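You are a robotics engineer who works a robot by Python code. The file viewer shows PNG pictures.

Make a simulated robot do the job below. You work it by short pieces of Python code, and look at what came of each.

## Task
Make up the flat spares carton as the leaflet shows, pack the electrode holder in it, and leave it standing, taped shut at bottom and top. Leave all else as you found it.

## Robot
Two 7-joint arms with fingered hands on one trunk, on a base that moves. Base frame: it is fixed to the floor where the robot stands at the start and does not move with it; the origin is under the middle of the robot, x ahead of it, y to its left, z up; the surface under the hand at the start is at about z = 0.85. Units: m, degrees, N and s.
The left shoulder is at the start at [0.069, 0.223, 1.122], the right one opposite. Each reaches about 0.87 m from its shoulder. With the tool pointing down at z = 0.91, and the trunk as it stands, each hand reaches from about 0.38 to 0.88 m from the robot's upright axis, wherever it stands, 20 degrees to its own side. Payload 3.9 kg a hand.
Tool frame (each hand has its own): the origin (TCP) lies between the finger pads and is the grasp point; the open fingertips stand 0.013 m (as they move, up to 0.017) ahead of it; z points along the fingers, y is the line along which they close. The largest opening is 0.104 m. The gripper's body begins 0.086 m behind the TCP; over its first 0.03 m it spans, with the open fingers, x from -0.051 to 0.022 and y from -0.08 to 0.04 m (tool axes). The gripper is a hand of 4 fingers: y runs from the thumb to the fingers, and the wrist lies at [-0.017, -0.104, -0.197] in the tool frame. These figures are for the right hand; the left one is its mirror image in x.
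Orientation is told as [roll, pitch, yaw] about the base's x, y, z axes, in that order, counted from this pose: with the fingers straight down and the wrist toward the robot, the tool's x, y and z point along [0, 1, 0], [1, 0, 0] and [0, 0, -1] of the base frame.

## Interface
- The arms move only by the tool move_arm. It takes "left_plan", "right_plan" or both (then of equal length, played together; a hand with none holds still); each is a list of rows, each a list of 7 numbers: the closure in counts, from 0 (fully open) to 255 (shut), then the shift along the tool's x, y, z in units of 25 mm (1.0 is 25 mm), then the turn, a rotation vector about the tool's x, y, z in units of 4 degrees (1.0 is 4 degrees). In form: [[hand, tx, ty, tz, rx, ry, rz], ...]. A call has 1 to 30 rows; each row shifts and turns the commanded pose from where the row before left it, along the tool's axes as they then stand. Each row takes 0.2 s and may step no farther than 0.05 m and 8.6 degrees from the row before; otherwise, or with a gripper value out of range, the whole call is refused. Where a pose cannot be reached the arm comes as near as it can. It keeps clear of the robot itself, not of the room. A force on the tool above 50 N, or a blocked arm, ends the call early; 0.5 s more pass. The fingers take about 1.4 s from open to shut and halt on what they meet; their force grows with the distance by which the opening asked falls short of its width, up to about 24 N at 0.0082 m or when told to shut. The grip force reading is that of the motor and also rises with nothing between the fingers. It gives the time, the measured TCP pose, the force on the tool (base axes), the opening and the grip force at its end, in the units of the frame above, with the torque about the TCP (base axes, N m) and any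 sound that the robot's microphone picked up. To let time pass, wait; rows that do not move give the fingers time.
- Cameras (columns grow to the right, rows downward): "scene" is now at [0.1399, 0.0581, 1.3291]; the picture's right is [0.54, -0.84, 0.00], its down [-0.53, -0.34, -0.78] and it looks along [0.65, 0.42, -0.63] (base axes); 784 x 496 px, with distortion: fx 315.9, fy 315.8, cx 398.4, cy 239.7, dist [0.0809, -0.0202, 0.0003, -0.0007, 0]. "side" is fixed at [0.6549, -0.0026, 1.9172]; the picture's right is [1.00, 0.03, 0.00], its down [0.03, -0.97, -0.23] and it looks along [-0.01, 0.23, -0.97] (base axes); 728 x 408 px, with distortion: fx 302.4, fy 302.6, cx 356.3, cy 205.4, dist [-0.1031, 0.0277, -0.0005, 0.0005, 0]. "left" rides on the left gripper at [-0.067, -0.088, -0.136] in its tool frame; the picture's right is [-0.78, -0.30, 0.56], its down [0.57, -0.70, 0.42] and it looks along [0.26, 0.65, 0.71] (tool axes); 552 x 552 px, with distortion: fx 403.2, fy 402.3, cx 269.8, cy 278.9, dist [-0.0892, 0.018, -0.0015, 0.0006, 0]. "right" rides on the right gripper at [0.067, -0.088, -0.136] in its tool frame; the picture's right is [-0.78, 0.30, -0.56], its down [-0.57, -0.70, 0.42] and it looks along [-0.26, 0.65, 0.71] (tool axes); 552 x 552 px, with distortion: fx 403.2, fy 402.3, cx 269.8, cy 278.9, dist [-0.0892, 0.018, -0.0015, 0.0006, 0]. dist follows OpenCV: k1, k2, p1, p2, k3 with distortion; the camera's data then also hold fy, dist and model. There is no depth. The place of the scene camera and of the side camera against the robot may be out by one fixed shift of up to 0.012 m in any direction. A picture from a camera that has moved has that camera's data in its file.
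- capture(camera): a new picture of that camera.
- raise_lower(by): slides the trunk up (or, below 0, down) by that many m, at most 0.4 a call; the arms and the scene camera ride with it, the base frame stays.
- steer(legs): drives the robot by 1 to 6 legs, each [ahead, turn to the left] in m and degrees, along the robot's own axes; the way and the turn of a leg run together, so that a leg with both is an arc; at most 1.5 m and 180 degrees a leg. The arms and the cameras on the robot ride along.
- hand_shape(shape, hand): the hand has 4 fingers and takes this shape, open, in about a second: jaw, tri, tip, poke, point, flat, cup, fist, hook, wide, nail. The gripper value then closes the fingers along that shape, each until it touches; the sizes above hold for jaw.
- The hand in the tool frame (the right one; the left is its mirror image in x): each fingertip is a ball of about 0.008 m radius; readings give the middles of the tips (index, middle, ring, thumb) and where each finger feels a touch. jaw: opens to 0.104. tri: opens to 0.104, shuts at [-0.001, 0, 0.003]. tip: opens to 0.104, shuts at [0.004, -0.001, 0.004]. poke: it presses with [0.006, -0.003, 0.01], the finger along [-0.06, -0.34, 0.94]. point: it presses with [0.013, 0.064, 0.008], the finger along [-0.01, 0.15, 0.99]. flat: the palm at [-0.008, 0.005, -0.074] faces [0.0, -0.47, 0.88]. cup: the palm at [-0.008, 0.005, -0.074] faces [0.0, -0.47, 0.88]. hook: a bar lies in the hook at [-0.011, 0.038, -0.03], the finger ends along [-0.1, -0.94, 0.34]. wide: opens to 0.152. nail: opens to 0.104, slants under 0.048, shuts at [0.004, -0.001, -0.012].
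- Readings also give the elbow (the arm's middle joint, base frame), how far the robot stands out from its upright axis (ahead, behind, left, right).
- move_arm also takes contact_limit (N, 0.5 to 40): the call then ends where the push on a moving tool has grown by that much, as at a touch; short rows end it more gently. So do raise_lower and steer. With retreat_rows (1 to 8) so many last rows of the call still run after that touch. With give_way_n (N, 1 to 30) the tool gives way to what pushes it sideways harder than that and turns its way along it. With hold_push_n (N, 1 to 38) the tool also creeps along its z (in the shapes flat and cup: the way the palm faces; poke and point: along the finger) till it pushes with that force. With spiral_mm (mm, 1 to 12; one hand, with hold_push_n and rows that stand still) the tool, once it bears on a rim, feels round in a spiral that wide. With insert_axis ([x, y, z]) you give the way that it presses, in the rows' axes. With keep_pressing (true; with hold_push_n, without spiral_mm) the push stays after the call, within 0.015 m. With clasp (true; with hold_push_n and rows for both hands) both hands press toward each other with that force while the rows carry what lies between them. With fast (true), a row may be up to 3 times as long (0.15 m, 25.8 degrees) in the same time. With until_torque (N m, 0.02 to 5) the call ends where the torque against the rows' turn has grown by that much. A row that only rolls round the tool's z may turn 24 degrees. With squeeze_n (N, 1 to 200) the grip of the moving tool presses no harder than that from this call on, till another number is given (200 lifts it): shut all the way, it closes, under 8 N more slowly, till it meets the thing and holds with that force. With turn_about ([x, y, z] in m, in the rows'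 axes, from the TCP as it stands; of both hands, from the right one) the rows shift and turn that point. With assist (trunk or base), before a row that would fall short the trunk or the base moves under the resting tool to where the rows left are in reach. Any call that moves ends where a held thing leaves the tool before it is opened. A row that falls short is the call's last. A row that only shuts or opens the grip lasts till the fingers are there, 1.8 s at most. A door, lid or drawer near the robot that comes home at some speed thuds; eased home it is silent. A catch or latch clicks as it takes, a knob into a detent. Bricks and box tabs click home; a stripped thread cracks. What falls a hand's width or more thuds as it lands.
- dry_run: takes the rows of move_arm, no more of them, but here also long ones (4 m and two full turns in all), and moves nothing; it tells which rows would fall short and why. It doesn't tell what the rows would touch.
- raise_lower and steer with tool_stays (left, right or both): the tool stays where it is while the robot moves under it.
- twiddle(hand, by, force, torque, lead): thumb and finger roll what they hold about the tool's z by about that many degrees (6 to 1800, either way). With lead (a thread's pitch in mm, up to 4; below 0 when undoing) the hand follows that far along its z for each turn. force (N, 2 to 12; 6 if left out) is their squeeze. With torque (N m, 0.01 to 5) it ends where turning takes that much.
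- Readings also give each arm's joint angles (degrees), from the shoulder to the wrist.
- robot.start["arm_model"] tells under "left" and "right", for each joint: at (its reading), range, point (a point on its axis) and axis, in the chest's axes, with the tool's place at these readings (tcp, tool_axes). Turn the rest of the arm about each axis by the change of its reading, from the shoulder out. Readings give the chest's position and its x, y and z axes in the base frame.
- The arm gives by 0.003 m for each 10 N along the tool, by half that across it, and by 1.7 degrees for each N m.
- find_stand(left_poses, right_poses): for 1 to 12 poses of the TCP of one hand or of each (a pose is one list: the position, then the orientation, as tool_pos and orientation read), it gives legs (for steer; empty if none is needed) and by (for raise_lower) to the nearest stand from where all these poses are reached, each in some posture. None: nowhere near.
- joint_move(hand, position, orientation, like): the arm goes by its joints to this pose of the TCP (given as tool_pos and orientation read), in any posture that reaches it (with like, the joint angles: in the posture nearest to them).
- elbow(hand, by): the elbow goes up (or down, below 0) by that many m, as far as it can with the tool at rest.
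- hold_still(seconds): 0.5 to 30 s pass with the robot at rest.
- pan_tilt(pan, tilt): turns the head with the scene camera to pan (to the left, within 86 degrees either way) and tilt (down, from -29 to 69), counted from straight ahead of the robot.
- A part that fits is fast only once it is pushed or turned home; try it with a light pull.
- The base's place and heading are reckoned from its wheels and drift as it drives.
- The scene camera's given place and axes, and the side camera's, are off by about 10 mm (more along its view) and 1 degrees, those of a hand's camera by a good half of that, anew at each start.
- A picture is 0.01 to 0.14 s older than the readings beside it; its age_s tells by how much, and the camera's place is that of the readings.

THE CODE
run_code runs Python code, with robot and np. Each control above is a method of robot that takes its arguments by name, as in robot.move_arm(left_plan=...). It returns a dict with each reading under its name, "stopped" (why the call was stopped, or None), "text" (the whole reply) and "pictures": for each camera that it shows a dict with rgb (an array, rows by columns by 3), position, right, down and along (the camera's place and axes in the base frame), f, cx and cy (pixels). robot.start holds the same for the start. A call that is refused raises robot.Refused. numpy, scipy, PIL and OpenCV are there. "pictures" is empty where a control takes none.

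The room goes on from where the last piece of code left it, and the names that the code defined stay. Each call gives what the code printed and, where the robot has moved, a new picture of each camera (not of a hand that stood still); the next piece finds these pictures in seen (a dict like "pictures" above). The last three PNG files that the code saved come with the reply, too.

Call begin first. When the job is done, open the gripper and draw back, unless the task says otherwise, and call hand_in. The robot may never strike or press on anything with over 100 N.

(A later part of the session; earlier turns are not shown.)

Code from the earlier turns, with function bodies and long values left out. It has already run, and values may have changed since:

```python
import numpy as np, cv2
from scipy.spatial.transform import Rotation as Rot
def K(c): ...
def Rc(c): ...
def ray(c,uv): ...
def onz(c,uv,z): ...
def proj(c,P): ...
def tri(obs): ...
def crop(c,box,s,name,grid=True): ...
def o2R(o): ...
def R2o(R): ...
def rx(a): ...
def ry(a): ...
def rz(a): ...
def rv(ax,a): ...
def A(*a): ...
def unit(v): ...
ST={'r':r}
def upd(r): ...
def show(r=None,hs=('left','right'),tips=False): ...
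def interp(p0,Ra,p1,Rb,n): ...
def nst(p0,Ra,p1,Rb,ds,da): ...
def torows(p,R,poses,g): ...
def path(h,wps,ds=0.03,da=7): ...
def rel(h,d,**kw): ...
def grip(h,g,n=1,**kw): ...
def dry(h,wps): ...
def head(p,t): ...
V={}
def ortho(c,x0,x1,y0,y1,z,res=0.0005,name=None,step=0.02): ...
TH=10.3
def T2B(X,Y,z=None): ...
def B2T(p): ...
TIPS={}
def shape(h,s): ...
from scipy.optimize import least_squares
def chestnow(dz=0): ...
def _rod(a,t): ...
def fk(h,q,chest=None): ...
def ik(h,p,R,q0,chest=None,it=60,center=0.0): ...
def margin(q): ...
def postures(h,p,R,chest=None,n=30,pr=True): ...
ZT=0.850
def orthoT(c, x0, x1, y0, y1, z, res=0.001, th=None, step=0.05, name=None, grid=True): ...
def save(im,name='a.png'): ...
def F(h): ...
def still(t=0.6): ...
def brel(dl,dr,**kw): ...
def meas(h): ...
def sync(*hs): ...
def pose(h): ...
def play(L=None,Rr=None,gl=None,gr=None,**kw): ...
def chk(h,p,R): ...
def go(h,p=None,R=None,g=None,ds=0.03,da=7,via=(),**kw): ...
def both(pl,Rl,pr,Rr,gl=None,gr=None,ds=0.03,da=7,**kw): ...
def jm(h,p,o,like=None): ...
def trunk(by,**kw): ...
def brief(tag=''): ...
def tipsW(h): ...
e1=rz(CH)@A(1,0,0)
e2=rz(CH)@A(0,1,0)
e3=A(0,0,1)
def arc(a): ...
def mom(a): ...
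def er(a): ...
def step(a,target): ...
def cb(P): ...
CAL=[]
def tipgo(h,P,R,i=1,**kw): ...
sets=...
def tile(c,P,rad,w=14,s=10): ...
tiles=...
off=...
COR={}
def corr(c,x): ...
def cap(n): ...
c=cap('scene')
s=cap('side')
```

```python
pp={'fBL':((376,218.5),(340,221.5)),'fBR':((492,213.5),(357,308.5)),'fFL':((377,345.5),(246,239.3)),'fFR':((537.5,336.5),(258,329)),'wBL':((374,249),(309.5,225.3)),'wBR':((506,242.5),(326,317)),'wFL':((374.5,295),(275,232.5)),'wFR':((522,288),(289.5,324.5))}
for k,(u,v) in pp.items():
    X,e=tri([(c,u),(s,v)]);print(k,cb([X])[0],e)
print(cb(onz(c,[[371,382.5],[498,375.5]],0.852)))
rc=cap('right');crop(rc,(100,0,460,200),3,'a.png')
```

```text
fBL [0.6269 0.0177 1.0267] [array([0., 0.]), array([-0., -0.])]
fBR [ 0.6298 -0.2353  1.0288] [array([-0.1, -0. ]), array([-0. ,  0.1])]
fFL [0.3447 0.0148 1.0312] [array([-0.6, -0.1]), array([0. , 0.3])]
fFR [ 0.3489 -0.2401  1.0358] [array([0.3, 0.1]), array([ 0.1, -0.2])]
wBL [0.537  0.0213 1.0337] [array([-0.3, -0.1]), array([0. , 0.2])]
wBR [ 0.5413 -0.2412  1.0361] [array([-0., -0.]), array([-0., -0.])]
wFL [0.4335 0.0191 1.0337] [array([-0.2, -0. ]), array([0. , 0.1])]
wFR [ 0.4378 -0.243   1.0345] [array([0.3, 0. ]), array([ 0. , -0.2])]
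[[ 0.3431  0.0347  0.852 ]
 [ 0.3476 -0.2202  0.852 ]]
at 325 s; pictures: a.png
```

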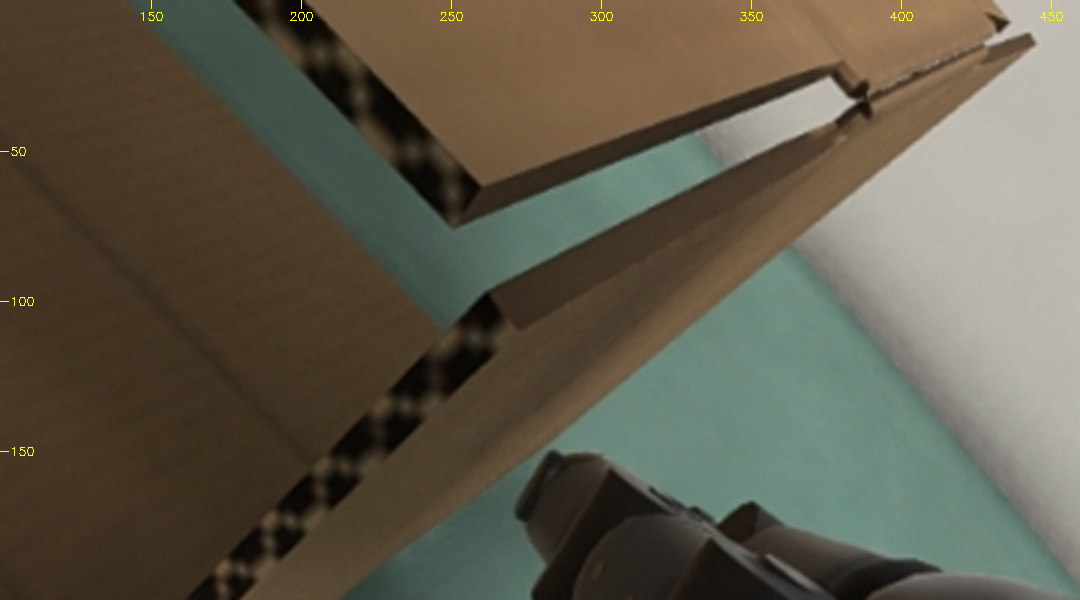

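```python
Li,Wi,Hc,Fc,tb=0.260,0.178,0.1035,0.089,0.0038
FL0={(e,s_):0.0 for e in (1,-1) for s_ in ('a+','a-','b+','b-')}
def boxplates(B):
    # B: c centre, R columns (a long, b short, c axis), skew (deg; b-edge leans toward +a), fl {(end,side):angle folded inward}
    c,R=B['c'],B['R'];sk=np.radians(B.get('skew',0));a=R[:,0];b0=R[:,1];z=R[:,2]
    b=b0*np.cos(sk)+a*np.sin(sk);na=a*np.cos(sk)-b0*np.sin(sk);out={}
    for sd_,mid,t_,n,ln in (('a+',a*Li/2,b,na,Wi),('a-',-a*Li/2,b,-na,Wi),('b+',b*Wi/2,a,b0,Li),('b-',-b*Wi/2,a,-b0,Li)):
        m=c+mid+n*tb/2;out['wall '+sd_]=(m,np.c_[t_,n,z],A(ln/2+0.001,tb/2,Hc/2))
        for e in (1,-1):
            an=np.radians(B['fl'][e,sd_]);d=e*z*np.cos(an)-n*np.sin(an)
            out['flap%+d %s'%(e,sd_)]=(m+e*z*Hc/2+d*Fc/2,np.c_[t_,np.cross(d,t_),d],A(ln/2-0.003,tb/2,Fc/2))
    return out
def obb(p0,p1,w,h,up=(0,0,1)):
    p0,p1=np.array(p0,float),np.array(p1,float);x=unit(p1-p0);y=unit(np.cross(up,x));return ((p0+p1)/2,np.c_[x,y,np.cross(x,y)],A(np.linalg.norm(p1-p0)/2,w/2,h/2))
RT=rz(TH)
OBS={'table':(T2B(0.585,0.03,0.825),RT,A(0.38,0.69,0.025)),'backwall':(T2B(1.065,0,1.2),RT,A(0.1,2,1.2)),'leftwall':(T2B(0,0.82,1.2),RT,A(2,0.1,1.2)),
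 'leaflet':obb(T2B(0.565,-0.41,0.85),T2B(0.565,-0.56,1.12),0.44,0.008),
 'gun handle':obb([0.425,0.395,0.888],[0.484,0.268,0.888],0.028,0.036),'gun roll':obb([0.381,0.385,0.888],[0.381,0.494,0.888],0.108,0.076),'gun nose':obb([0.385,0.49,0.883],[0.395,0.573,0.883],0.04,0.066),
 'holder':obb([0.55,0.645,0.866],[0.735,0.775,0.866],0.06,0.032)}
def handspheres(h,tips=None):
    m=A(1,1,1) if h=='right' else A(-1,1,1)
    tips=np.array(ST['r'][h+'_fingertips'] if tips is None else tips)*m;S=[]
    for x in (0.003,-0.032):
        for y,z in ((0.015,-0.080),(-0.015,-0.098),(-0.045,-0.120)): S.append(('palm',(x,y,z),0.02))
    S+=[('flange',(-0.017,-0.071,-0.153),0.042),('wrist',(-0.017,-0.104,-0.197),0.058),('camera',(0.070,-0.096,-0.145),0.027),('camera',(0.035,-0.09,-0.155),0.015)]
    for i,x in enumerate((0.012,-0.011,-0.034)):
        k=A(x,0.024,-0.070);t=tips[i];d=t-k;l=np.linalg.norm(d);n=unit(np.cross(d,[1,0,0]));bul=0.4*np.sqrt(max(0,0.097**2-l*l))
        for u in (0.15,0.35,0.55,0.78): S.append(('finger',k+d*u+n*bul*np.sin(np.pi*u),0.0105))
        S.append(('tip',t,0.008))
    k=A(0.008,-0.03,-0.088);t=tips[3]
    for u,r_ in ((0.1,0.02),(0.35,0.018),(0.58,0.014),(0.8,0.011)): S.append(('thumb',k+(t-k)*u,r_))
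    S.append(('tip',t,0.0095))
    return [s_[0] for s_ in S],np.array([np.array(s_[1],float)*m for s_ in S]),np.array([s_[2] for s_ in S])
HELD={'left':None,'right':None}
def bodyspheres(h,p,R,q=None,tips=None):
    nm,P,r_=handspheres(h,tips)
    if HELD[h] is not None: nm=nm+HELD[h][0];P=np.vstack([P,HELD[h][1]]);r_=np.r_[r_,HELD[h][2]]
    P=p+P@R.T
    if q is not None:
        _,_,pts,axs=fk(h,q);u=np.linspace(0,0.9,7)[:,None]
        P=np.vstack([P,pts[3]+(pts[5]-pts[3])*u,pts[1]+(pts[3]-pts[1])*u[3:]]);r_=np.r_[r_,[0.06]+[0.047]*6,[0.058]*4];nm=nm+['forearm']*7+['upperarm']*4
    return nm,P,r_
def dobb(P,o):
    q=np.abs((P-o[0])@o[1])-o[2];return np.linalg.norm(np.maximum(q,0),axis=1)+np.minimum(q.max(1),0)
def obstacles():
    o=dict(OBS)
    if BOX is not None: o.update(boxplates(BOX))
    return o
def clear(h,P,thr=0.012,tips=None,other=True,q0=None,pr=True):
    q=np.array(ST['r'][h+'_joint angles'] if q0 is None else q0,float);ob=obstacles();worst={};mm=99;emax=0
    oh='left' if h=='right' else 'right';on,oP,orr=bodyspheres(oh,*pose(oh),ST['r'][oh+'_joint angles'])
    for i,(p,R) in enumerate(P):
        q,e,_=ik(h,p,R,q,it=20,center=0.05);mm=min(mm,margin(q));emax=max(emax,e)
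        nm,S,r_=bodyspheres(h,p,R,q,tips)
        D={k:dobb(S,o)-r_ for k,o in ob.items()}
        if other: D['other arm']=(np.linalg.norm(S[:,None]-oP[None],axis=2)-orr[None]).min(1)-r_
        for k,d in D.items():
            for j in np.where(d<thr)[0]:
                if d[j]<worst.get((nm[j],k),(9,))[0]: worst[nm[j],k]=(round(float(d[j]),3),i)
    if pr: print('clear',h,'n',len(P),'margin %.0f err %.3f'%(mm,emax),'q',np.round(q),worst)
    return worst
def overlay(c,name=None,box=None,s=2,hands=(),B=None,obs=False):
    im=cv2.resize(c['rgb'],None,fx=s,fy=s,interpolation=cv2.INTER_CUBIC)
    pl=boxplates(B or BOX) if (B or BOX) is not None else {}
    if obs: pl.update({k:v for k,v in OBS.items() if 'wall' not in k})
    def pj(P): return ((proj(c,P)+.5)*s).astype(np.int32)
    for k,(m,R,hs) in pl.items():
        ax=np.argsort(hs)[1:];u=R[:,ax[0]]*hs[ax[0]];v=R[:,ax[1]]*hs[ax[1]]
        cs=[m+u+v,m+u-v,m-u-v,m-u+v,m+u+v];L=np.vstack([np.linspace(cs[i],cs[i+1],8) for i in range(4)])
        if ((L-np.array(c['position']))@np.array(c['along'])).min()>0.03: cv2.polylines(im,[pj(L)],False,(0,255,255) if 'wall' in k else (255,255,0),1,cv2.LINE_AA)
    for h in hands:
        nm,P,r_=bodyspheres(h,*meas(h),ST['r'][h+'_joint angles'])
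        for p,rr in zip(P,r_):
            z=(p-np.array(c['position']))@np.array(c['along'])
            if z>0.1: cv2.circle(im,tuple(int(x) for x in pj(p)[0]),int(rr*c['f']/z*s),(255,0,0),1)
    if box: im=im[box[1]*s:box[3]*s,box[0]*s:box[2]*s]
    if name: save(im,name)
    return im
CH=13.25
e1o,e2o=e1,e2
e1=rz(CH)@A(1,0,0);e2=rz(CH)@A(0,1,0)
cen=e1o*0.4873+e2o*(-0.102)+e3*(ZT+tb+Wi/2*np.sin(np.radians(83.6)))
BOX=dict(c=cen,R=np.c_[e2,e3,e1],skew=-6.4,fl=dict(FL0))
overlay(c,'a.png',hands=('left','right'),obs=True)
```

```text
at 325 s; pictures: a.png
```

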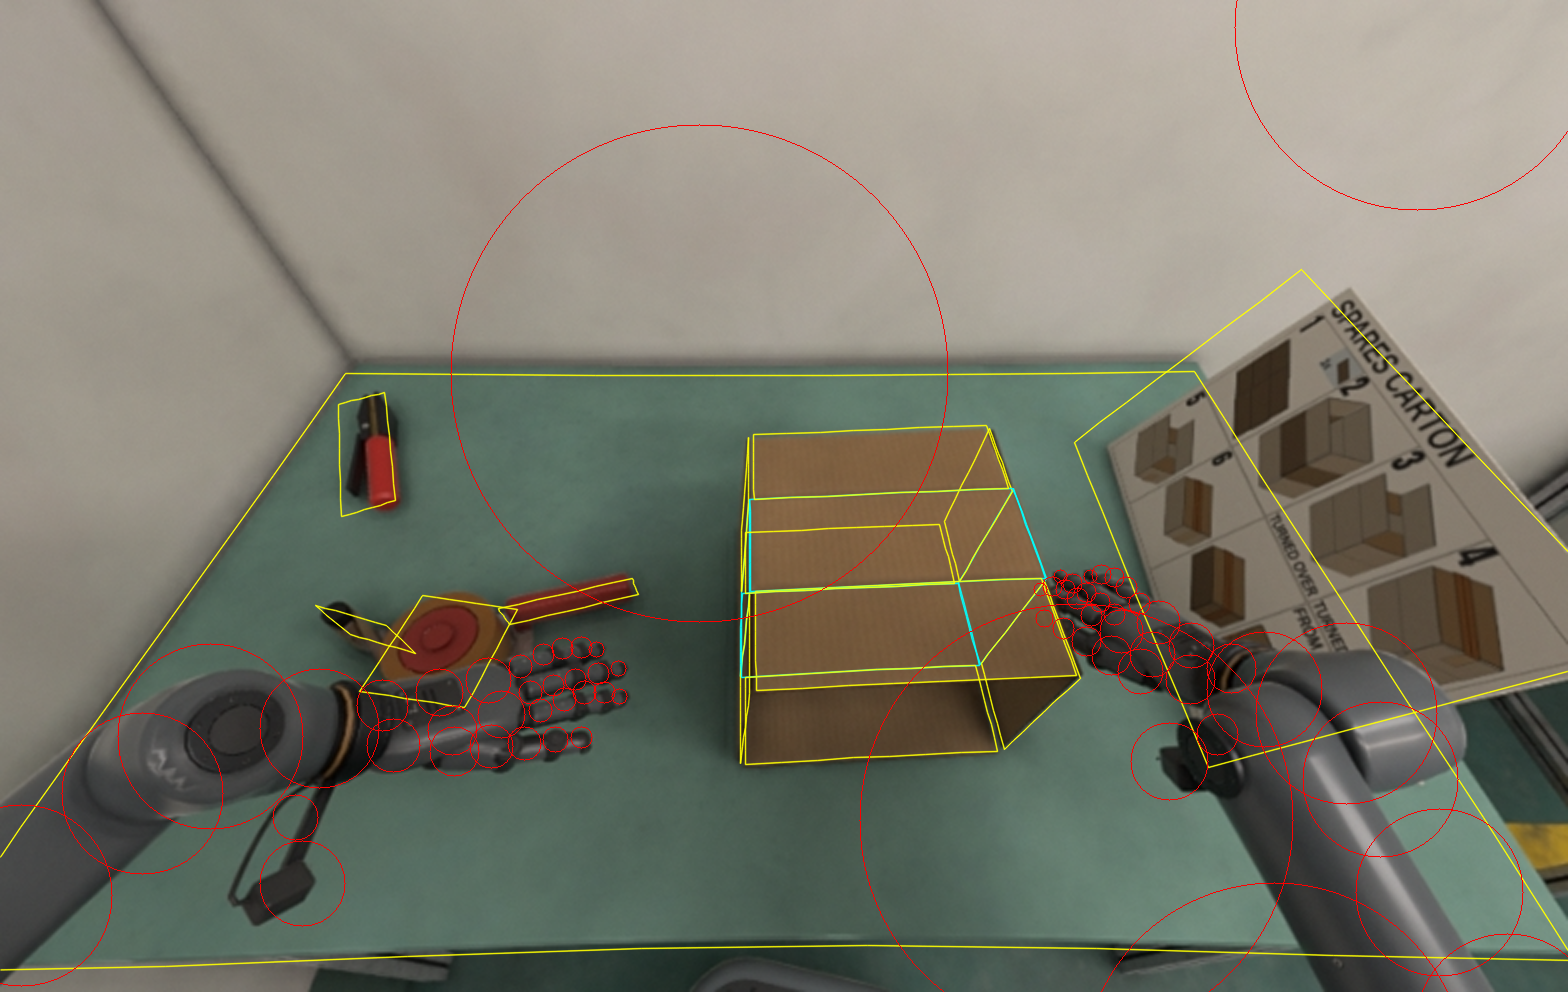

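```python
OBS['leaflet']=obb(T2B(0.56,-0.42,0.85),T2B(0.55,-0.57,1.12),0.44,0.008)
OBS['backwall']=(T2B(1.075,0,1.2),RT,A(0.1,2,1.2))
_bs=bodyspheres
def bodyspheres(h,p,R,q=None,tips=None):
    nm,P,r_=_bs(h,p,R,q,tips)
    if q is not None:
        _,_,pts,axs=fk(h,q);P=np.vstack([P,pts[5]+axs[5]*0.04,pts[5]-axs[5]*0.04]);r_=np.r_[r_,0.047,0.047];nm=nm+['wrist']*2
    return nm,P,r_
class Unsafe(Exception): pass
def guard(h,P,allow=(),thr=0.004,other=True):
    w=clear(h,P,thr=0.012,pr=False,other=other)
    bad={k:v for k,v in w.items() if v[0]<thr and not any((a[0]=='*' or k[0] in a[0].split(',')) and any(x in k[1] for x in a[1].split(',')) for a in allow)}
    if bad: raise Unsafe(str((h,len(P),bad)))
    near={k:v for k,v in w.items() if k[0]!='tip'}
    if near and VERB[0]: print('  near',h,near)
VERB=[True]
TIPBOX=(('tip,finger,thumb','wall ,flap'),)
def run(h,P,g=None,allow=(),cl=12,**kw):
    guard(h,P,allow)
    if cl and 'contact_limit' not in kw and 'hold_push_n' not in kw: kw['contact_limit']=cl
    r=play(P,None,g,None,**kw) if h=='left' else play(None,P,None,g,**kw)
    chk(h,*P[-1]);return r
def go(h,p=None,R=None,g=None,ds=0.02,da=6,via=(),**kw):
    return run(h,path(h,list(via)+[(p,R)],ds,da),g,**kw)
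def tippose(h,P,R,i=1):
    R=o2R(R) if np.ndim(R)==1 else R
    return np.array(P)-R@np.array(ST['r'][h+'_fingertips'][i]),R
rel('right',-e2*0.025,allow=TIPBOX)
Bh=BOX['c']-e2*Li/2-(e3*np.cos(np.radians(6.4))-e2*np.sin(np.radians(6.4)))*Wi/2
def ball(a): return Bh+er(a)*Wi+(-e2+e3)*0.0072
Rp=o2R([0,0,CH+75])
go('right',*tippose('right',ball(83.6)-e2*0.03+e3*0.02,Rp),via=[(pose('right')[0]+e3*0.15,None)])
still();go('right',*tippose('right',ball(83.6)-e2*0.006,Rp),allow=TIPBOX);still();brief();show(hs=['right'])
```

```text
l p[0.3312 0.2409 0.9288] F[0.1 0.2 0. ] r p[ 0.4638 -0.338   1.0184] F[-0.1  0.2  0.2] 
t 339.6 stopped: None
  right [0.5168, -0.2496, 1.0184] [0.1, -0.3, 88.4] F [0.5, 0.1, -0.1] T [0.0, 0.0, 0.04] gap 0.0 gf 0.1 flat q [18.5, 41.5, -7.5, 101.9, 80.6, -94.4, -60.3]
   > left_mean force: [0.05, 0.24, 0.01]
   > right_mean force: [-0.13, 0.17, 0.17]
   > stops so far: 1, the hardest at 53 N
at 340 s; pictures: scene, right, side
```

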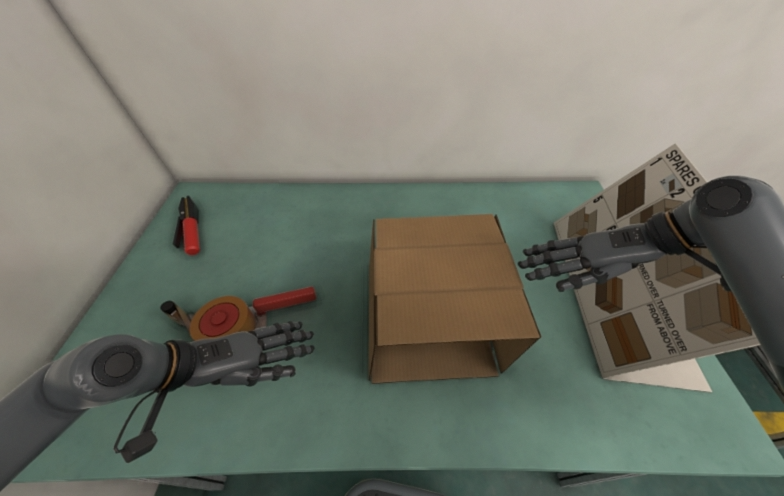

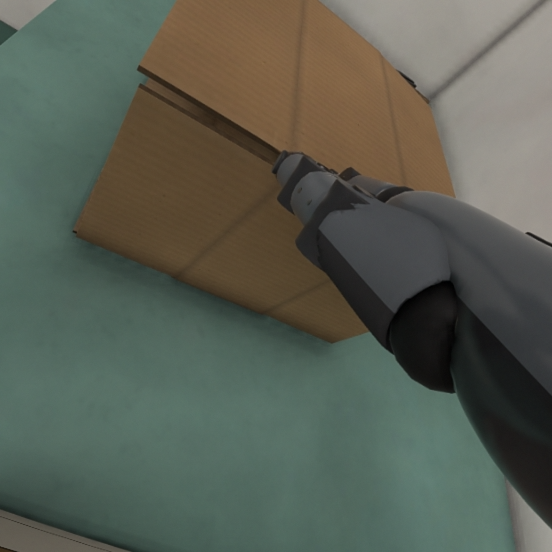

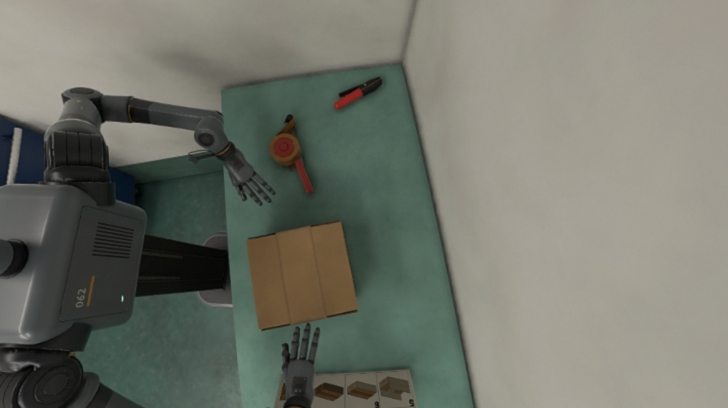

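```python
def visible(c,P,pl,S=None):
    o=np.array(c['position']);D=P-o;vis=np.ones(len(P),bool)
    for k,(m,R,hs) in pl.items():
        oo=(o-m)@R;dd=D@R;hs=np.maximum(hs-0.0006,0.0005)
        with np.errstate(divide='ignore',invalid='ignore'): t1=(-hs-oo)/dd;t2=(hs-oo)/dd
        tn=np.minimum(t1,t2).max(1);tf=np.maximum(t1,t2).min(1);vis&=~((tn<tf)&(tn<0.998)&(tf>0))
    if S is not None:
        L=np.linalg.norm(D,axis=1);U=D/L[:,None];rel_=S[0]-o;t=U@rel_.T;d2=(rel_**2).sum(1)[None]-t**2
        vis&=~((d2<(S[1][None]+0.004)**2)&(t>0.04)&(t<L[:,None])&(np.linalg.norm(rel_,axis=1)>S[1]+0.01)[None]).any(1)
    return vis
def edgepts(B):
    P=[];T=[];Nn=[];I=[]
    for k,(m,R,hs) in boxplates(B).items():
        for sy in (1,-1):
            for ax,oth in ((0,2),(2,0)):
                for so in (1,-1):
                    n=int(hs[ax]*2/0.014);u=np.linspace(-1,1,n+2)[1:-1]
                    P.append(m+R[:,1]*sy*hs[1]+R[:,oth]*so*hs[oth]+u[:,None]*R[:,ax]*hs[ax]);T.append(np.tile(R[:,ax],(n,1)))
                    Nn.append(np.tile(np.r_[R[:,1]*sy,R[:,oth]*so],(n,1)));I+=[k]*n
    return np.vstack(P),np.vstack(T),np.vstack(Nn),I
def applyB(B,keys,x):
    B2=dict(B);B2['fl']=dict(B['fl']);B2['c']=B['c'].copy()
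    for k,v in zip(keys,x):
        if k in('x','y','z'): B2['c']['xyz'.index(k)]+=v*0.003
        elif k in('rx','ry','rz'): B2['R']=dict(rx=rx,ry=ry,rz=rz)[k](v)@B2['R']
        elif k=='skew': B2['skew']=B['skew']+v
        else: B2['fl'][k]+=v*2
    return B2
def fitbox(cams,keys=('x','y','rz','skew'),B=None,rng=(6,4,2.5,2),pr=True):
    from scipy.ndimage import map_coordinates
    B=B or BOX;S=[bodyspheres(h,*meas(h),ST['r'][h+'_joint angles']) for h in ('left','right')];S=(np.vstack([s_[1] for s_ in S]),np.r_[S[0][2],S[1][2]])
    for w in rng:
        P,T,Nn,I=edgepts(B);pl=boxplates(B);M=[]
        for c in cams:
            o=np.array(c['position']);d=o-P;f1=(Nn[:,:3]*d).sum(1)>0;f2=(Nn[:,3:]*d).sum(1)>0
            pc=(P-o)@Rc(c).T
            ok=(f1!=f2)&visible(c,P,pl,S)&(pc[:,2]>0.03)&(np.hypot(pc[:,0],pc[:,1])<1.4*pc[:,2])
            uv=proj(c,P);t=proj(c,P+T*0.002)-uv;t/=np.linalg.norm(t,axis=1)[:,None]+1e-9;n=np.c_[-t[:,1],t[:,0]]
            hh,ww=c['rgb'].shape[:2];ok&=(uv[:,0]>8)&(uv[:,0]<ww-8)&(uv[:,1]>8)&(uv[:,1]<hh-8)
            idx=np.where(ok)[0]
            if len(idx)==0: continue
            sc_=float(np.clip(c['f']/np.median(pc[idx,2])/600,0.7,3));s_=np.arange(-w*sc_,w*sc_+.01,0.25)
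            im=cv2.GaussianBlur(c['rgb'].astype(np.float32),(0,0),0.6);prof=0
            for tt in (-1.5,0,1.5):
                Q=uv[idx,None]+n[idx,None]*s_[None,:,None]+t[idx,None]*tt
                prof=prof+np.stack([map_coordinates(im[...,j],[Q[...,1],Q[...,0]],order=1,mode='nearest') for j in range(3)],-1)/3
            g=np.linalg.norm(np.gradient(prof,axis=1),axis=2)*4*np.exp(-0.3*(s_/(w*sc_))**2)[None];j=g.argmax(1);gm=g.max(1);k=(gm>5)&(j>0)&(j<len(s_)-1)
            M.append((c,idx[k],n[idx][k],(uv[idx]+n[idx]*s_[j][:,None])[k],sc_))
        def res(x):
            P2=edgepts(applyB(B,keys,x))[0]
            return np.r_[np.concatenate([((proj(c,P2[i])-q)*n).sum(1)/sc_ for c,i,n,q,sc_ in M if len(i)]),x*0.1]
        s_=least_squares(res,np.zeros(len(keys)),loss='soft_l1',f_scale=0.6,diff_step=None,max_nfev=12);B=applyB(B,keys,s_.x)
    if pr: print('box c',np.round(B2T(B['c']),4),'skew %.1f'%B['skew'],'a',np.round(B2T(B['R'][:,0]),3),'c',np.round(B2T(B['R'][:,2]),3),'n',[len(m[1]) for m in M],'med %.2f'%np.median(np.abs(s_.fun)),{k:round(v,1) for k,v in B['fl'].items() if k in keys})
    return B
BOX=fitbox([cap('scene'),cap('side')])
def pusharc(a0,a1,dz=-0.002):
    P=[tippose('right',ball(a)+e3*dz,Rp) for a in np.linspace(a0,a1,int(abs(a1-a0)/1.5)+2)]
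    run('right',P,allow=TIPBOX+(('*','wall ,flap'),),cl=6);still();brief()
VERB[0]=False
pusharc(84,100);pusharc(100,113)
b2=dict(BOX);b2['skew']=23;b2['c']=Bh+e2*Li/2+er(113)*Wi/2
fitbox([cap('scene'),cap('side')],B=b2)
pusharc(113,82,0.0)
BOX['skew']=0;BOX['c']=Bh+e2*Li/2+e3*Wi/2
c=cap('scene');BOX=fitbox([c,cap('side')]);overlay(c,'a.png',(300,180,580,420),4)
```

```text
box c [ 0.4902 -0.0896  0.9422] skew -3.5 a [-0.045  0.999  0.   ] c [0.999 0.045 0.   ] n [219, 187] med 0.52 {}
 l p[0.3312 0.2409 0.9288] F[-0.2 -0.2 -0.2] r p[ 0.4596 -0.2817  1.0139] F[-0.1 -0.2  0. ] 
 l p[0.3312 0.2409 0.9288] F[-0.1  0.1 -0.3] r p[ 0.4583 -0.2428  1.0032] F[-0.1 -0.2  0.3] 
box c [ 0.4883 -0.0376  0.9357] skew 23.2 a [-0.043  0.999  0.   ] c [0.999 0.043 0.   ] n [192, 207] med 0.54 {}
 l p[0.3312 0.2409 0.9288] F[ 0.  -0.1 -0. ] r p[ 0.4649 -0.3365  1.0164] F[-0.   0.1  0.1] 
box c [ 0.4891 -0.0674  0.9428] skew 4.4 a [-0.041  0.999  0.   ] c [0.999 0.041 0.   ] n [98, 211] med 0.56 {}
at 352 s; pictures: scene, side, a.png
```

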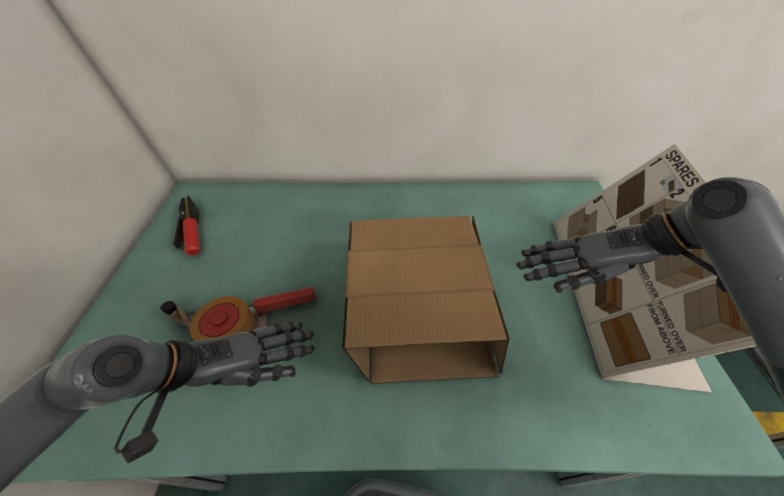

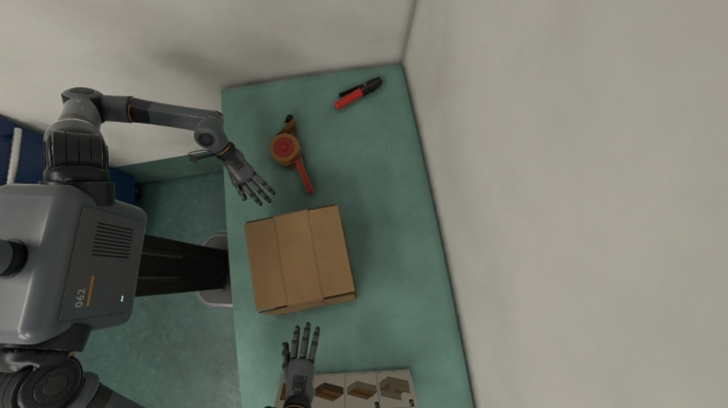

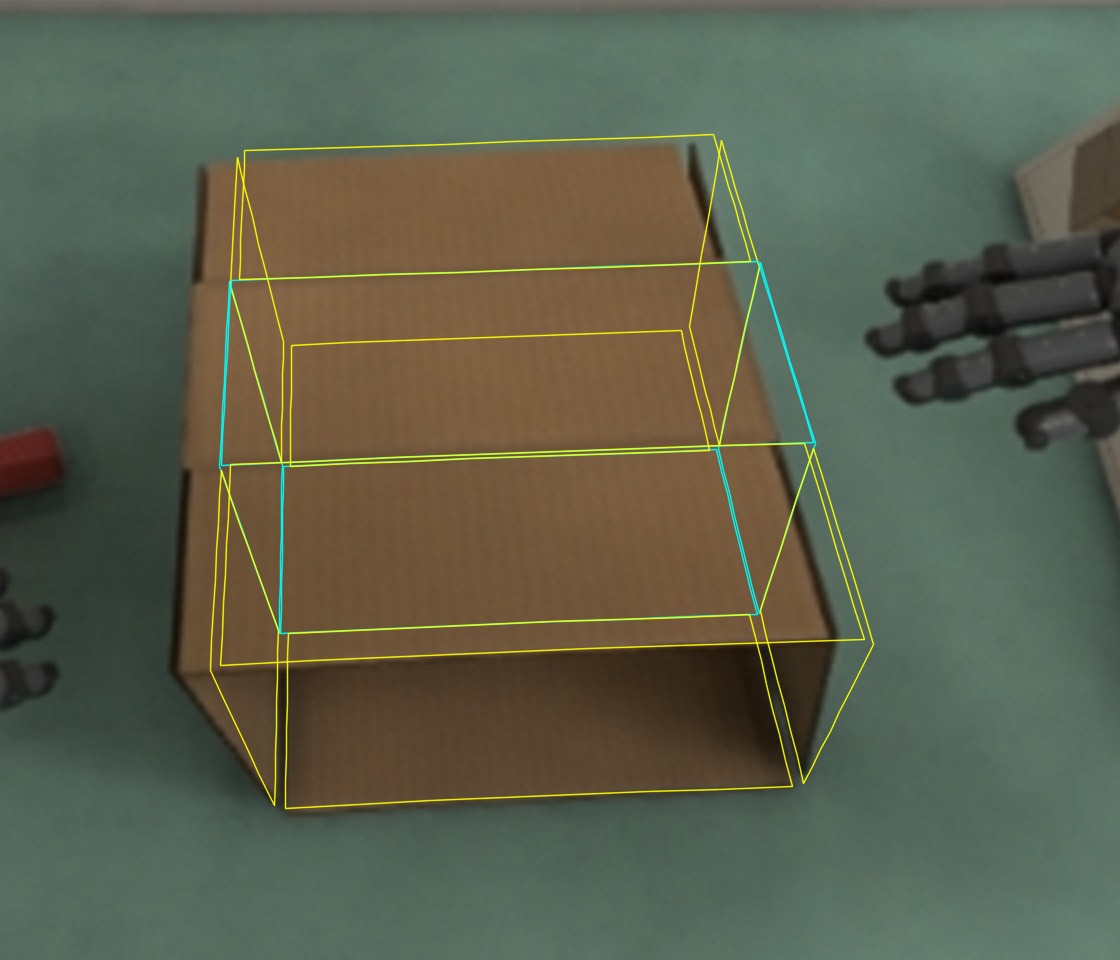

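```python
BOX['skew']=9;BOX['c']=Bh+e2*Li/2+er(99)*Wi/2
BOX=fitbox([cap('scene'),cap('side')])
def gunR(phi,th):
    t=rz(phi)@A(1,0,0);th=np.radians(th);x=-(np.cos(th)*t+np.sin(th)*e3);y=np.sin(th)*t-np.cos(th)*e3
    return np.c_[x,y,np.cross(x,y)]
ROL=A(0.212,0.041,-0.015)
def tapeplan(cen,phi,ztop):
    t=rz(phi)@A(1,0,0);c=A(cen[0],cen[1],ztop);h=Li/2+tb+0.012
    W=[(c-t*h-e3*0.05,75),(c-t*h+e3*0.012,70),(c-t*0.05+e3*0.012,55),(c+t*0.05+e3*0.012,45),(c+t*h+e3*0.012,35),(c+t*h-e3*0.07,35),(c+t*h-e3*0.07,55),(c+t*(h+0.03)-e3*0.07,75)]
    return [(p-gunR(phi,th)@ROL,gunR(phi,th)) for p,th in W]
ch0=chestnow()
for phi in (15,40,60,80,100):
  for cen in ((0.45,0.0),(0.5,0.1),(0.45,-0.1)):
    out=[]
    for ztop,zc in ((1.047,1.40),(0.958,1.33)):
        ch=(A(0,0,zc),np.eye(3));P=tapeplan(cen,phi,ztop);best=None
        for q0,_ in postures('left',*P[0],chest=ch,n=10,pr=False)[:4]:
            q=q0;mm=99;ee=0;el=0
            for a,b in zip(P[:-1],P[1:]):
                for p,R in interp(*a,*b,2):
                    q,e,pts=ik('left',p,R,q,ch,it=24,center=0.3);mm=min(mm,margin(q));ee=max(ee,e);el=max(el,pts[3][1])
            if best is None or mm-ee*1e4>best[0]: best=(mm-ee*1e4,np.round(q0),np.round(q),round(el,2))
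        out.append(best)
    print(phi,cen,[None if b is None else (round(b[0]),b[3]) for b in out],out[0] and out[0][1],out[0] and out[0][2])
```

```text
box c [ 0.4887 -0.0581  0.9417] skew 9.1 a [-0.049  0.999  0.   ] c [0.999 0.049 0.   ] n [194, 223] med 0.56 {}
15 (0.45, 0.0) [(-112, np.float64(0.39)), (-2, np.float64(0.39))] [ -41.   21.  -30.  140. -135.   20. -125.] [  20.   37.  -30.   89.  -86.   13. -132.]
15 (0.5, 0.1) [(-1, np.float64(0.44)), (1, np.float64(0.44))] [ -29.   51.  -16.  137. -111.    7. -113.] [  19.   25.   -7.   75.  -81.   35. -152.]
15 (0.45, -0.1) [(7, np.float64(0.25)), (8, np.float64(0.25))] [-36.   6. -66. 129. -41. -23. 115.] [ 16.   8. -30. 100.  20. -27.  98.]
40 (0.45, 0.0) [(5, np.float64(0.25)), (-2, np.float64(0.47))] [-26.  12. -66. 123. -83. -45. 168.] [ -6.   3. -18. 116.  -4. -29. 107.]
40 (0.5, 0.1) [(0, np.float64(0.3)), (2, np.float64(0.3))] [-47.  -1. -49. 133. -54. -17. 127.] [  2.  11.  -4. 110.  23. -31.  92.]
40 (0.45, -0.1) [(8, np.float64(0.42)), (10, np.float64(0.42))] [ 134.  -12. -117.  123.   43.  -99.  -89.] [  68.   54. -104.  109.  -31.  -64. -133.]
60 (0.45, 0.0) [(-1, np.float64(0.5)), (0, np.float64(0.5))] [ 138.  -12. -117.  124.   65.  -99.  -81.] [  49.   70.  -94.  124.  -34.  -79. -137.]
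60 (0.5, 0.1) [(8, np.float64(0.26)), (0, np.float64(0.5))] [-19.   4. -56. 117. -83. -57. 170.] [ -8.  -2.  -4. 116. -17. -28. 115.]
60 (0.45, -0.1) [(7, np.float64(0.47)), (5, np.float64(0.46))] [ 132.  -20. -112.  103.   65. -101.  -96.] [  60.   51. -101.  119.  -25.  -93. -139.]
80 (0.45, 0.0) [(-2, np.float64(0.51)), (-2, np.float64(0.51))] [ 132.  -17. -115.  103.   82. -102.  -91.] [  30.   59.  -80.  128.  -38. -104. -149.]
80 (0.5, 0.1) [(0, np.float64(0.51)), (2, np.float64(0.51))] [ 130.   -4. -127.  118.   71.  -96.  -84.] [  36.   78.  -83.  126.  -29.  -88. -136.]
80 (0.45, -0.1) [None, None] None None
100 (0.45, 0.0) [(-133, np.float64(0.3)), (-47, np.float64(0.3))] [ 118.  -23. -116.   54. -101.  112.   57.] [ 124.    4. -137.  119. -101.   95.  101.]
100 (0.5, 0.1) [(-2, np.float64(0.51)), (-2, np.float64(0.51))] [ 122.   -7. -126.   96.   85. -103.  -94.] [  12.   58.  -60.  126.  -39. -110. -153.]
100 (0.45, -0.1) [None, None] None None
at 352 s; pictures: none, as the robot has not moved
```

```python
def evalpath(h,P,ch,n=10,sub=2):
    best=None
    for q0,_ in postures(h,*P[0],chest=ch,n=n,pr=False)[:4]:
        q=q0;mm=99;ee=0;el=0;wx=9
        for a,b in zip(P[:-1],P[1:]):
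            for p,R in interp(*a,*b,sub):
                q,e,pts=ik(h,p,R,q,ch,it=24,center=0.3);mm=min(mm,margin(q));ee=max(ee,e);el=max(el,abs(pts[3][1]));wx=min(wx,pts[5][0])
        if best is None or mm-ee*1e4>best[0]: best=(int(mm-ee*1e4),np.round(q0).astype(int).tolist(),np.round(q).astype(int).tolist(),round(float(el),2),round(float(wx),2))
    return best
for phi in (-10,15,35,55,75):
  for cen in ((0.53,0.0),(0.6,0.0),(0.6,0.12),(0.67,0.12)):
    print(phi,cen,evalpath('left',tapeplan(cen,phi,1.047),(A(0,0,1.42),np.eye(3))))
```

```text
-10 (0.53, 0.0) (-1010, [5, 68, -50, 136, 28, 2, 117], [74, 8, -8, 2, 113, -60, -2], 0.49, 0.34)
-10 (0.6, 0.0) (-1581, [24, 68, -59, 127, 43, 5, 112], [82, 14, -141, 32, 83, 53, 150], 0.48, 0.41)
-10 (0.6, 0.12) (-1473, [-9, 30, 4, 124, 98, -60, 44], [63, 15, 10, 23, 89, -66, 12], 0.39, 0.41)
-10 (0.67, 0.12) (-2069, [50, 81, -87, 108, 37, 34, 132], [84, 25, -147, 39, 84, 57, 151], 0.48, 0.48)
15 (0.53, 0.0) (-342, [-24, 16, -25, 129, -135, 24, -118], [27, 17, -15, 66, -83, 26, -155], 0.37, 0.26)
15 (0.6, 0.0) (-1025, [-13, 12, -39, 128, 6, -30, 98], [73, 12, -49, 2, 164, -41, -5], 0.27, 0.33)
15 (0.6, 0.12) (-1050, [44, 83, -86, 122, -80, -32, -107], [77, 43, -111, 39, -124, -38, -22], 0.5, 0.33)
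15 (0.67, 0.12) (-1608, [49, 76, -83, 109, -84, -25, -98], [74, 24, -86, 4, -164, -45, -1], 0.48, 0.4)
35 (0.53, 0.0) (15, [-37, -8, -52, 118, -64, -18, 138], [11, 5, -14, 97, 11, -25, 100], 0.26, 0.24)
35 (0.6, 0.0) (15, [-20, -9, -45, 111, -51, -25, 133], [24, 5, -11, 80, 16, -21, 96], 0.25, 0.31)
35 (0.6, 0.12) (-165, [-25, -3, -13, 125, -147, 26, -117], [24, 23, -4, 63, -83, 20, -153], 0.41, 0.31)
35 (0.67, 0.12) (-1063, [-9, 0, -28, 117, -14, -28, 111], [39, 28, -19, 60, 66, -13, 72], 0.32, 0.38)
55 (0.53, 0.0) (12, [122, -3, -129, 119, 42, -98, -89], [58, 63, -97, 105, -32, -64, -131], 0.46, 0.25)
55 (0.6, 0.0) (16, [100, 13, -124, 108, 17, -99, -112], [63, 56, -98, 90, -28, -55, -128], 0.43, 0.32)
55 (0.6, 0.12) (14, [70, 43, -110, 119, -20, -96, -135], [54, 69, -89, 87, -42, -41, -118], 0.47, 0.32)
55 (0.67, 0.12) (15, [73, 42, -108, 109, -16, -85, -133], [58, 58, -88, 67, -45, -32, -113], 0.44, 0.39)
75 (0.53, 0.0) (12, [119, -11, -124, 98, 63, -100, -97], [52, 59, -94, 115, -23, -92, -137], 0.49, 0.3)
75 (0.6, 0.0) (16, [105, -3, -123, 87, 46, -100, -110], [61, 55, -98, 103, -16, -85, -133], 0.47, 0.37)
75 (0.6, 0.12) (13, [106, 15, -130, 109, 37, -101, -101], [52, 71, -91, 103, -24, -70, -130], 0.49, 0.37)
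75 (0.67, 0.12) (16, [88, 22, -117, 94, 17, -98, -121], [59, 63, -95, 88, -19, -63, -128], 0.47, 0.44)
at 352 s; pictures: none, as the robot has not moved
```

```python
ft=unit([0,0.88,0.47]);nt=unit([0,-0.47,0.88])
FLAT={'right':TIPS['flat',0].copy(),'left':TIPS['flat',0]*A(-1,1,1)}
def flatR(f,n): f=unit(f);n=unit(n-f*(f@n));return np.c_[np.cross(f,n),f,n]@np.c_[A(1,0,0),ft,nt].T
def clasp_pose(h,c,a,d,gap,gam=6,half=Li/2+tb):
    # a points to the left hand's wall; d from wrist to fingertips
    w=-a if h=='left' else a;g=np.radians(gam)
    R=flatR(np.cos(g)*d+np.sin(g)*w,-np.sin(g)*d+np.cos(g)*w)
    return c-w*(half+0.0085+gap)-R@FLAT[h][:3].mean(0),R
def dvec(a,el): f=np.cross(a,e3);el=np.radians(el);return f*np.cos(el)-e3*np.sin(el)
def hv(phi): return rz(phi)@A(1,0,0)
CH=np.degrees(np.arctan2(BOX['R'][1,2],BOX['R'][0,2]));e1=hv(CH);e2=hv(CH+90);print(CH)
c0=BOX['c']-e2*np.sin(np.radians(BOX['skew']))*Wi/2;c0[2]=ZT+tb+Wi/2
zs=ZT+Fc+Hc/2
EL0=15
KEY=[(c0,CH+90,EL0),(c0+A(0.02,0,0.085),CH+90,EL0),(c0+A(0.03,0,0.085),CH+90,EL0+45),(A(0.53,0,zs+0.03),CH+90,EL0+90),(A(0.55,0,zs+0.03),75,EL0+90),(A(0.55,0,zs+0.03),50,EL0+90),(A(0.55,0,zs),50,EL0+90)]
for zc in (1.34,1.42,1.48):
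  for h in ('left','right'):
    P=[clasp_pose(h,c,hv(ph),dvec(hv(ph),el),0) for c,ph,el in KEY]
    print(zc,h,evalpath(h,P,(A(0,0,zc),np.eye(3)),n=14))
show();print(ST['r']['chest position'])
```

```text
13.08030493279206
1.34 left (-268, [-44, 8, -30, 117, -13, 2, 101], [84, 6, -54, 7, 91, -107, 72], 0.4, 0.21)
1.34 right (1, [-14, 48, -41, 114, 17, 7, 106], [121, 59, -139, 123, 146, -9, 159], 0.46, 0.31)
1.42 left (-416, [-37, 11, -30, 106, 20, 9, 73], [70, 15, -57, 31, 92, -101, 81], 0.37, 0.21)
1.42 right (0, [-21, 18, -13, 104, 95, -34, 9], [3, 0, -9, 115, 31, -99, 154], 0.45, 0.31)
1.48 left (-602, [-30, 12, -32, 92, 24, 18, 72], [71, 5, -60, 11, 91, -96, 70], 0.34, 0.21)
1.48 right (8, [-16, 10, -7, 88, 100, -41, -6], [1, 0, -9, 107, 30, -91, 149], 0.41, 0.31)
t 351.7 stopped: None
  left [0.2828, 0.2962, 0.9288] [-0.5, 0.0, -44.8] F [-0.4, -0.1, 0.0] T [0.02, 0.01, 0.01] gap 0.0002 gf 0.0 flat q [-47.5, 47.4, 11.2, 120.3, -99.1, 49.7, 120.1]
  right [0.5176, -0.2479, 1.0164] [0.1, -0.3, 88.4] F [-0.8, 0.0, 0.0] T [-0.01, 0.01, 0.01] gap 0.0 gf 0.1 flat q [18.4, 41.0, -7.7, 101.9, 80.1, -94.2, -60.3]
   > left_mean force: [0.06, -0.13, -0.01]
   > right_mean force: [-0.06, 0.1, 0.08]
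   > stops so far: 1, the hardest at 53 N
[-0.0, -0.0004, 1.3417]
at 352 s; pictures: none, as the robot has not moved
```

```python
print('flip')
for zc in (1.36,1.46):
 for (ea,eb) in ((90,0),(100,10),(10,100)):
  K_=[(c0,CH+90,ea),(c0+A(0.03,0.02,0.085),95,ea),(c0+A(0.03,0.02,0.085),90,(ea+eb)/2),(A(0.55,0,zs+0.03),85,eb),(A(0.55,0,zs),85,eb)]
  for h in ('left','right'):
    print(zc,ea,eb,h,evalpath(h,[clasp_pose(h,c,hv(ph),dvec(hv(ph),el),0) for c,ph,el in K_],(A(0,0,zc),np.eye(3)),n=10))
print('yaw')
for el in (15,35,55,75):
  for h in ('left','right'):
    print(el,h,evalpath(h,[clasp_pose(h,A(0.56,0,zs+0.01),hv(ph),dvec(hv(ph),el),0,gam=10) for ph in (85,68,48)],(A(0,0,1.42),np.eye(3)),n=10))
```

```text
flip
1.36 90 0 left (19, [26, 65, -44, 104, -92, 57, -48], [23, 61, -75, 92, -111, -44, -102], 0.51, 0.32)
1.36 90 0 right (15, [46, 53, -58, 81, -79, 68, -79], [4, 53, -58, 97, -109, -40, -118], 0.48, 0.28)
1.36 100 10 left (23, [33, 62, -49, 94, -82, 63, -51], [18, 66, -66, 100, -108, -29, -101], 0.5, 0.32)
1.36 100 10 right (17, [54, 48, -67, 69, -70, 75, -80], [-9, 48, -40, 105, -109, -19, -121], 0.48, 0.28)
1.36 10 100 left (15, [18, 57, -90, 103, -81, -63, -130], [68, 54, -84, 67, -53, 69, -78], 0.5, 0.23)
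1.36 10 100 right (11, [36, 64, -93, 93, -109, -44, -95], [67, 61, -85, 79, -54, 60, -67], 0.48, 0.29)
1.46 90 0 left (32, [62, 65, -106, 94, -56, 21, -69], [29, 46, -89, 67, -111, -57, -95], 0.49, 0.32)
1.46 90 0 right (22, [39, 43, -57, 67, -84, 64, -89], [17, 43, -77, 72, -108, -55, -109], 0.45, 0.28)
1.46 100 10 left (35, [27, 52, -50, 81, -87, 59, -61], [28, 53, -85, 78, -109, -44, -95], 0.49, 0.32)
1.46 100 10 right (25, [47, 37, -64, 53, -77, 72, -89], [10, 48, -67, 83, -106, -40, -111], 0.46, 0.28)
1.46 10 100 left (29, [15, 44, -89, 78, -90, -63, -118], [60, 44, -82, 55, -56, 66, -86], 0.48, 0.23)
1.46 10 100 right (20, [-17, 8, -4, 88, 104, -45, -13], [32, 38, -37, 88, 79, -79, 132], 0.37, 0.29)
yaw
15 left (37, [-16, 26, -17, 111, 85, -23, 31], [22, 22, -4, 62, 102, -77, 5], 0.35, 0.38)
15 right (22, [31, 62, -89, 97, -86, -43, -112], [15, 30, -84, 95, -61, -83, -149], 0.44, 0.22)
35 left (32, [-11, 30, -21, 118, 51, -38, 81], [26, 32, -19, 74, 98, -71, 33], 0.4, 0.42)
35 right (25, [40, 70, -92, 109, -62, -26, -117], [36, 41, -98, 114, -31, -88, -136], 0.46, 0.24)
55 left (34, [1, 32, -20, 116, 52, -60, 101], [38, 36, -31, 73, 94, -76, 55], 0.39, 0.47)
55 right (15, [66, 73, -111, 111, -39, -11, -113], [50, 54, -102, 127, -10, -74, -123], 0.46, 0.29)
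75 left (30, [20, 43, -28, 106, 71, -70, 116], [57, 32, -48, 55, 99, -84, 67], 0.4, 0.55)
75 right (18, [72, 70, -107, 99, -49, 18, -85], [48, 65, -70, 123, -144, 52, 30], 0.46, 0.35)
at 352 s; pictures: none, as the robot has not moved
```

```python
def keys(ea,phe,cen):
    eb=ea-90
    return [(c0,CH+90,ea),(c0+A(0.02,0.0,0.085),CH+90,ea),(c0+A(0.03,0.0,0.085),95,(ea+eb)/2),(A(0.54,0,zs+0.03),88,eb),(A(cen[0],cen[1],zs+0.03),(88+phe)/2,eb),(A(cen[0],cen[1],zs+0.03),phe,eb),(A(cen[0],cen[1],zs),phe,eb)]
for zc in (1.42,1.47):
 for ea in (105,112):
  for h in ('left','right'):
    print(zc,ea,h,evalpath(h,[clasp_pose(h,c,hv(ph),dvec(hv(ph),el),0) for c,ph,el in keys(ea,50,(0.56,0.0))],(A(0,0,zc),np.eye(3)),n=14))
```

```text
1.42 105 left (25, [32, 54, -52, 82, -81, 64, -58], [65, 42, -119, 50, -135, -63, -42], 0.49, 0.3)
1.42 105 right (12, [53, 38, -69, 52, -71, 78, -86], [-20, 9, -46, 89, -98, -50, -156], 0.47, 0.22)
1.42 112 left (22, [63, 59, -102, 78, -38, 50, -73], [71, 45, -122, 56, -137, -56, -36], 0.48, 0.31)
1.42 112 right (3, [58, 31, -73, 38, -66, 85, -88], [-19, 11, -48, 95, -85, -50, -164], 0.48, 0.23)
1.47 105 left (26, [59, 57, -102, 78, -42, 40, -77], [57, 31, -119, 30, -135, -69, -39], 0.48, 0.3)
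1.47 105 right (18, [50, 31, -66, 42, -74, 77, -92], [-5, 16, -60, 78, -85, -63, -147], 0.46, 0.22)
1.47 112 left (23, [59, 53, -102, 70, -36, 49, -78], [64, 36, -122, 41, -137, -61, -35], 0.47, 0.31)
1.47 112 right (13, [57, 21, -77, 21, -63, 84, -97], [-16, 11, -49, 85, -89, -50, -153], 0.46, 0.23)
at 352 s; pictures: none, as the robot has not moved
```

```python
rel('left',A(0.05,0.02,0.10),cl=None)
trunk(0.12)
EA=103
def cp(h,c,ph,el,gap): return clasp_pose(h,c,hv(ph),dvec(hv(ph),el),gap)
pl=cp('left',c0+e3*0.2,CH+90,EA,0.08);pr=cp('right',c0+e3*0.2,CH+90,EA,0.07)
print(pl[0],pr[0],pose('left')[0],pose('right')[0])
jm('left',pl[0],pl[1],[35,60,-50,100,-85,70,-55]);show(hs=['left'])
```

```text
[0.4865 0.1829 1.222 ] [ 0.5584 -0.1266  1.222 ] [0.3322 0.3161 1.1486] [ 0.517  -0.2483  1.1369]
t 360.5 stopped: None
  left [0.4867, 0.1834, 1.2215] [31.6, 64.7, 132.3] F [-0.8, 0.4, -0.8] T [0.0, -0.01, -0.03] gap 0.0002 gf 0.0 flat q [26.4, 75.9, -33.8, 99.6, -69.5, 75.6, -54.7]
   > stops so far: 1, the hardest at 53 N
at 361 s; pictures: scene, right, left, side
```

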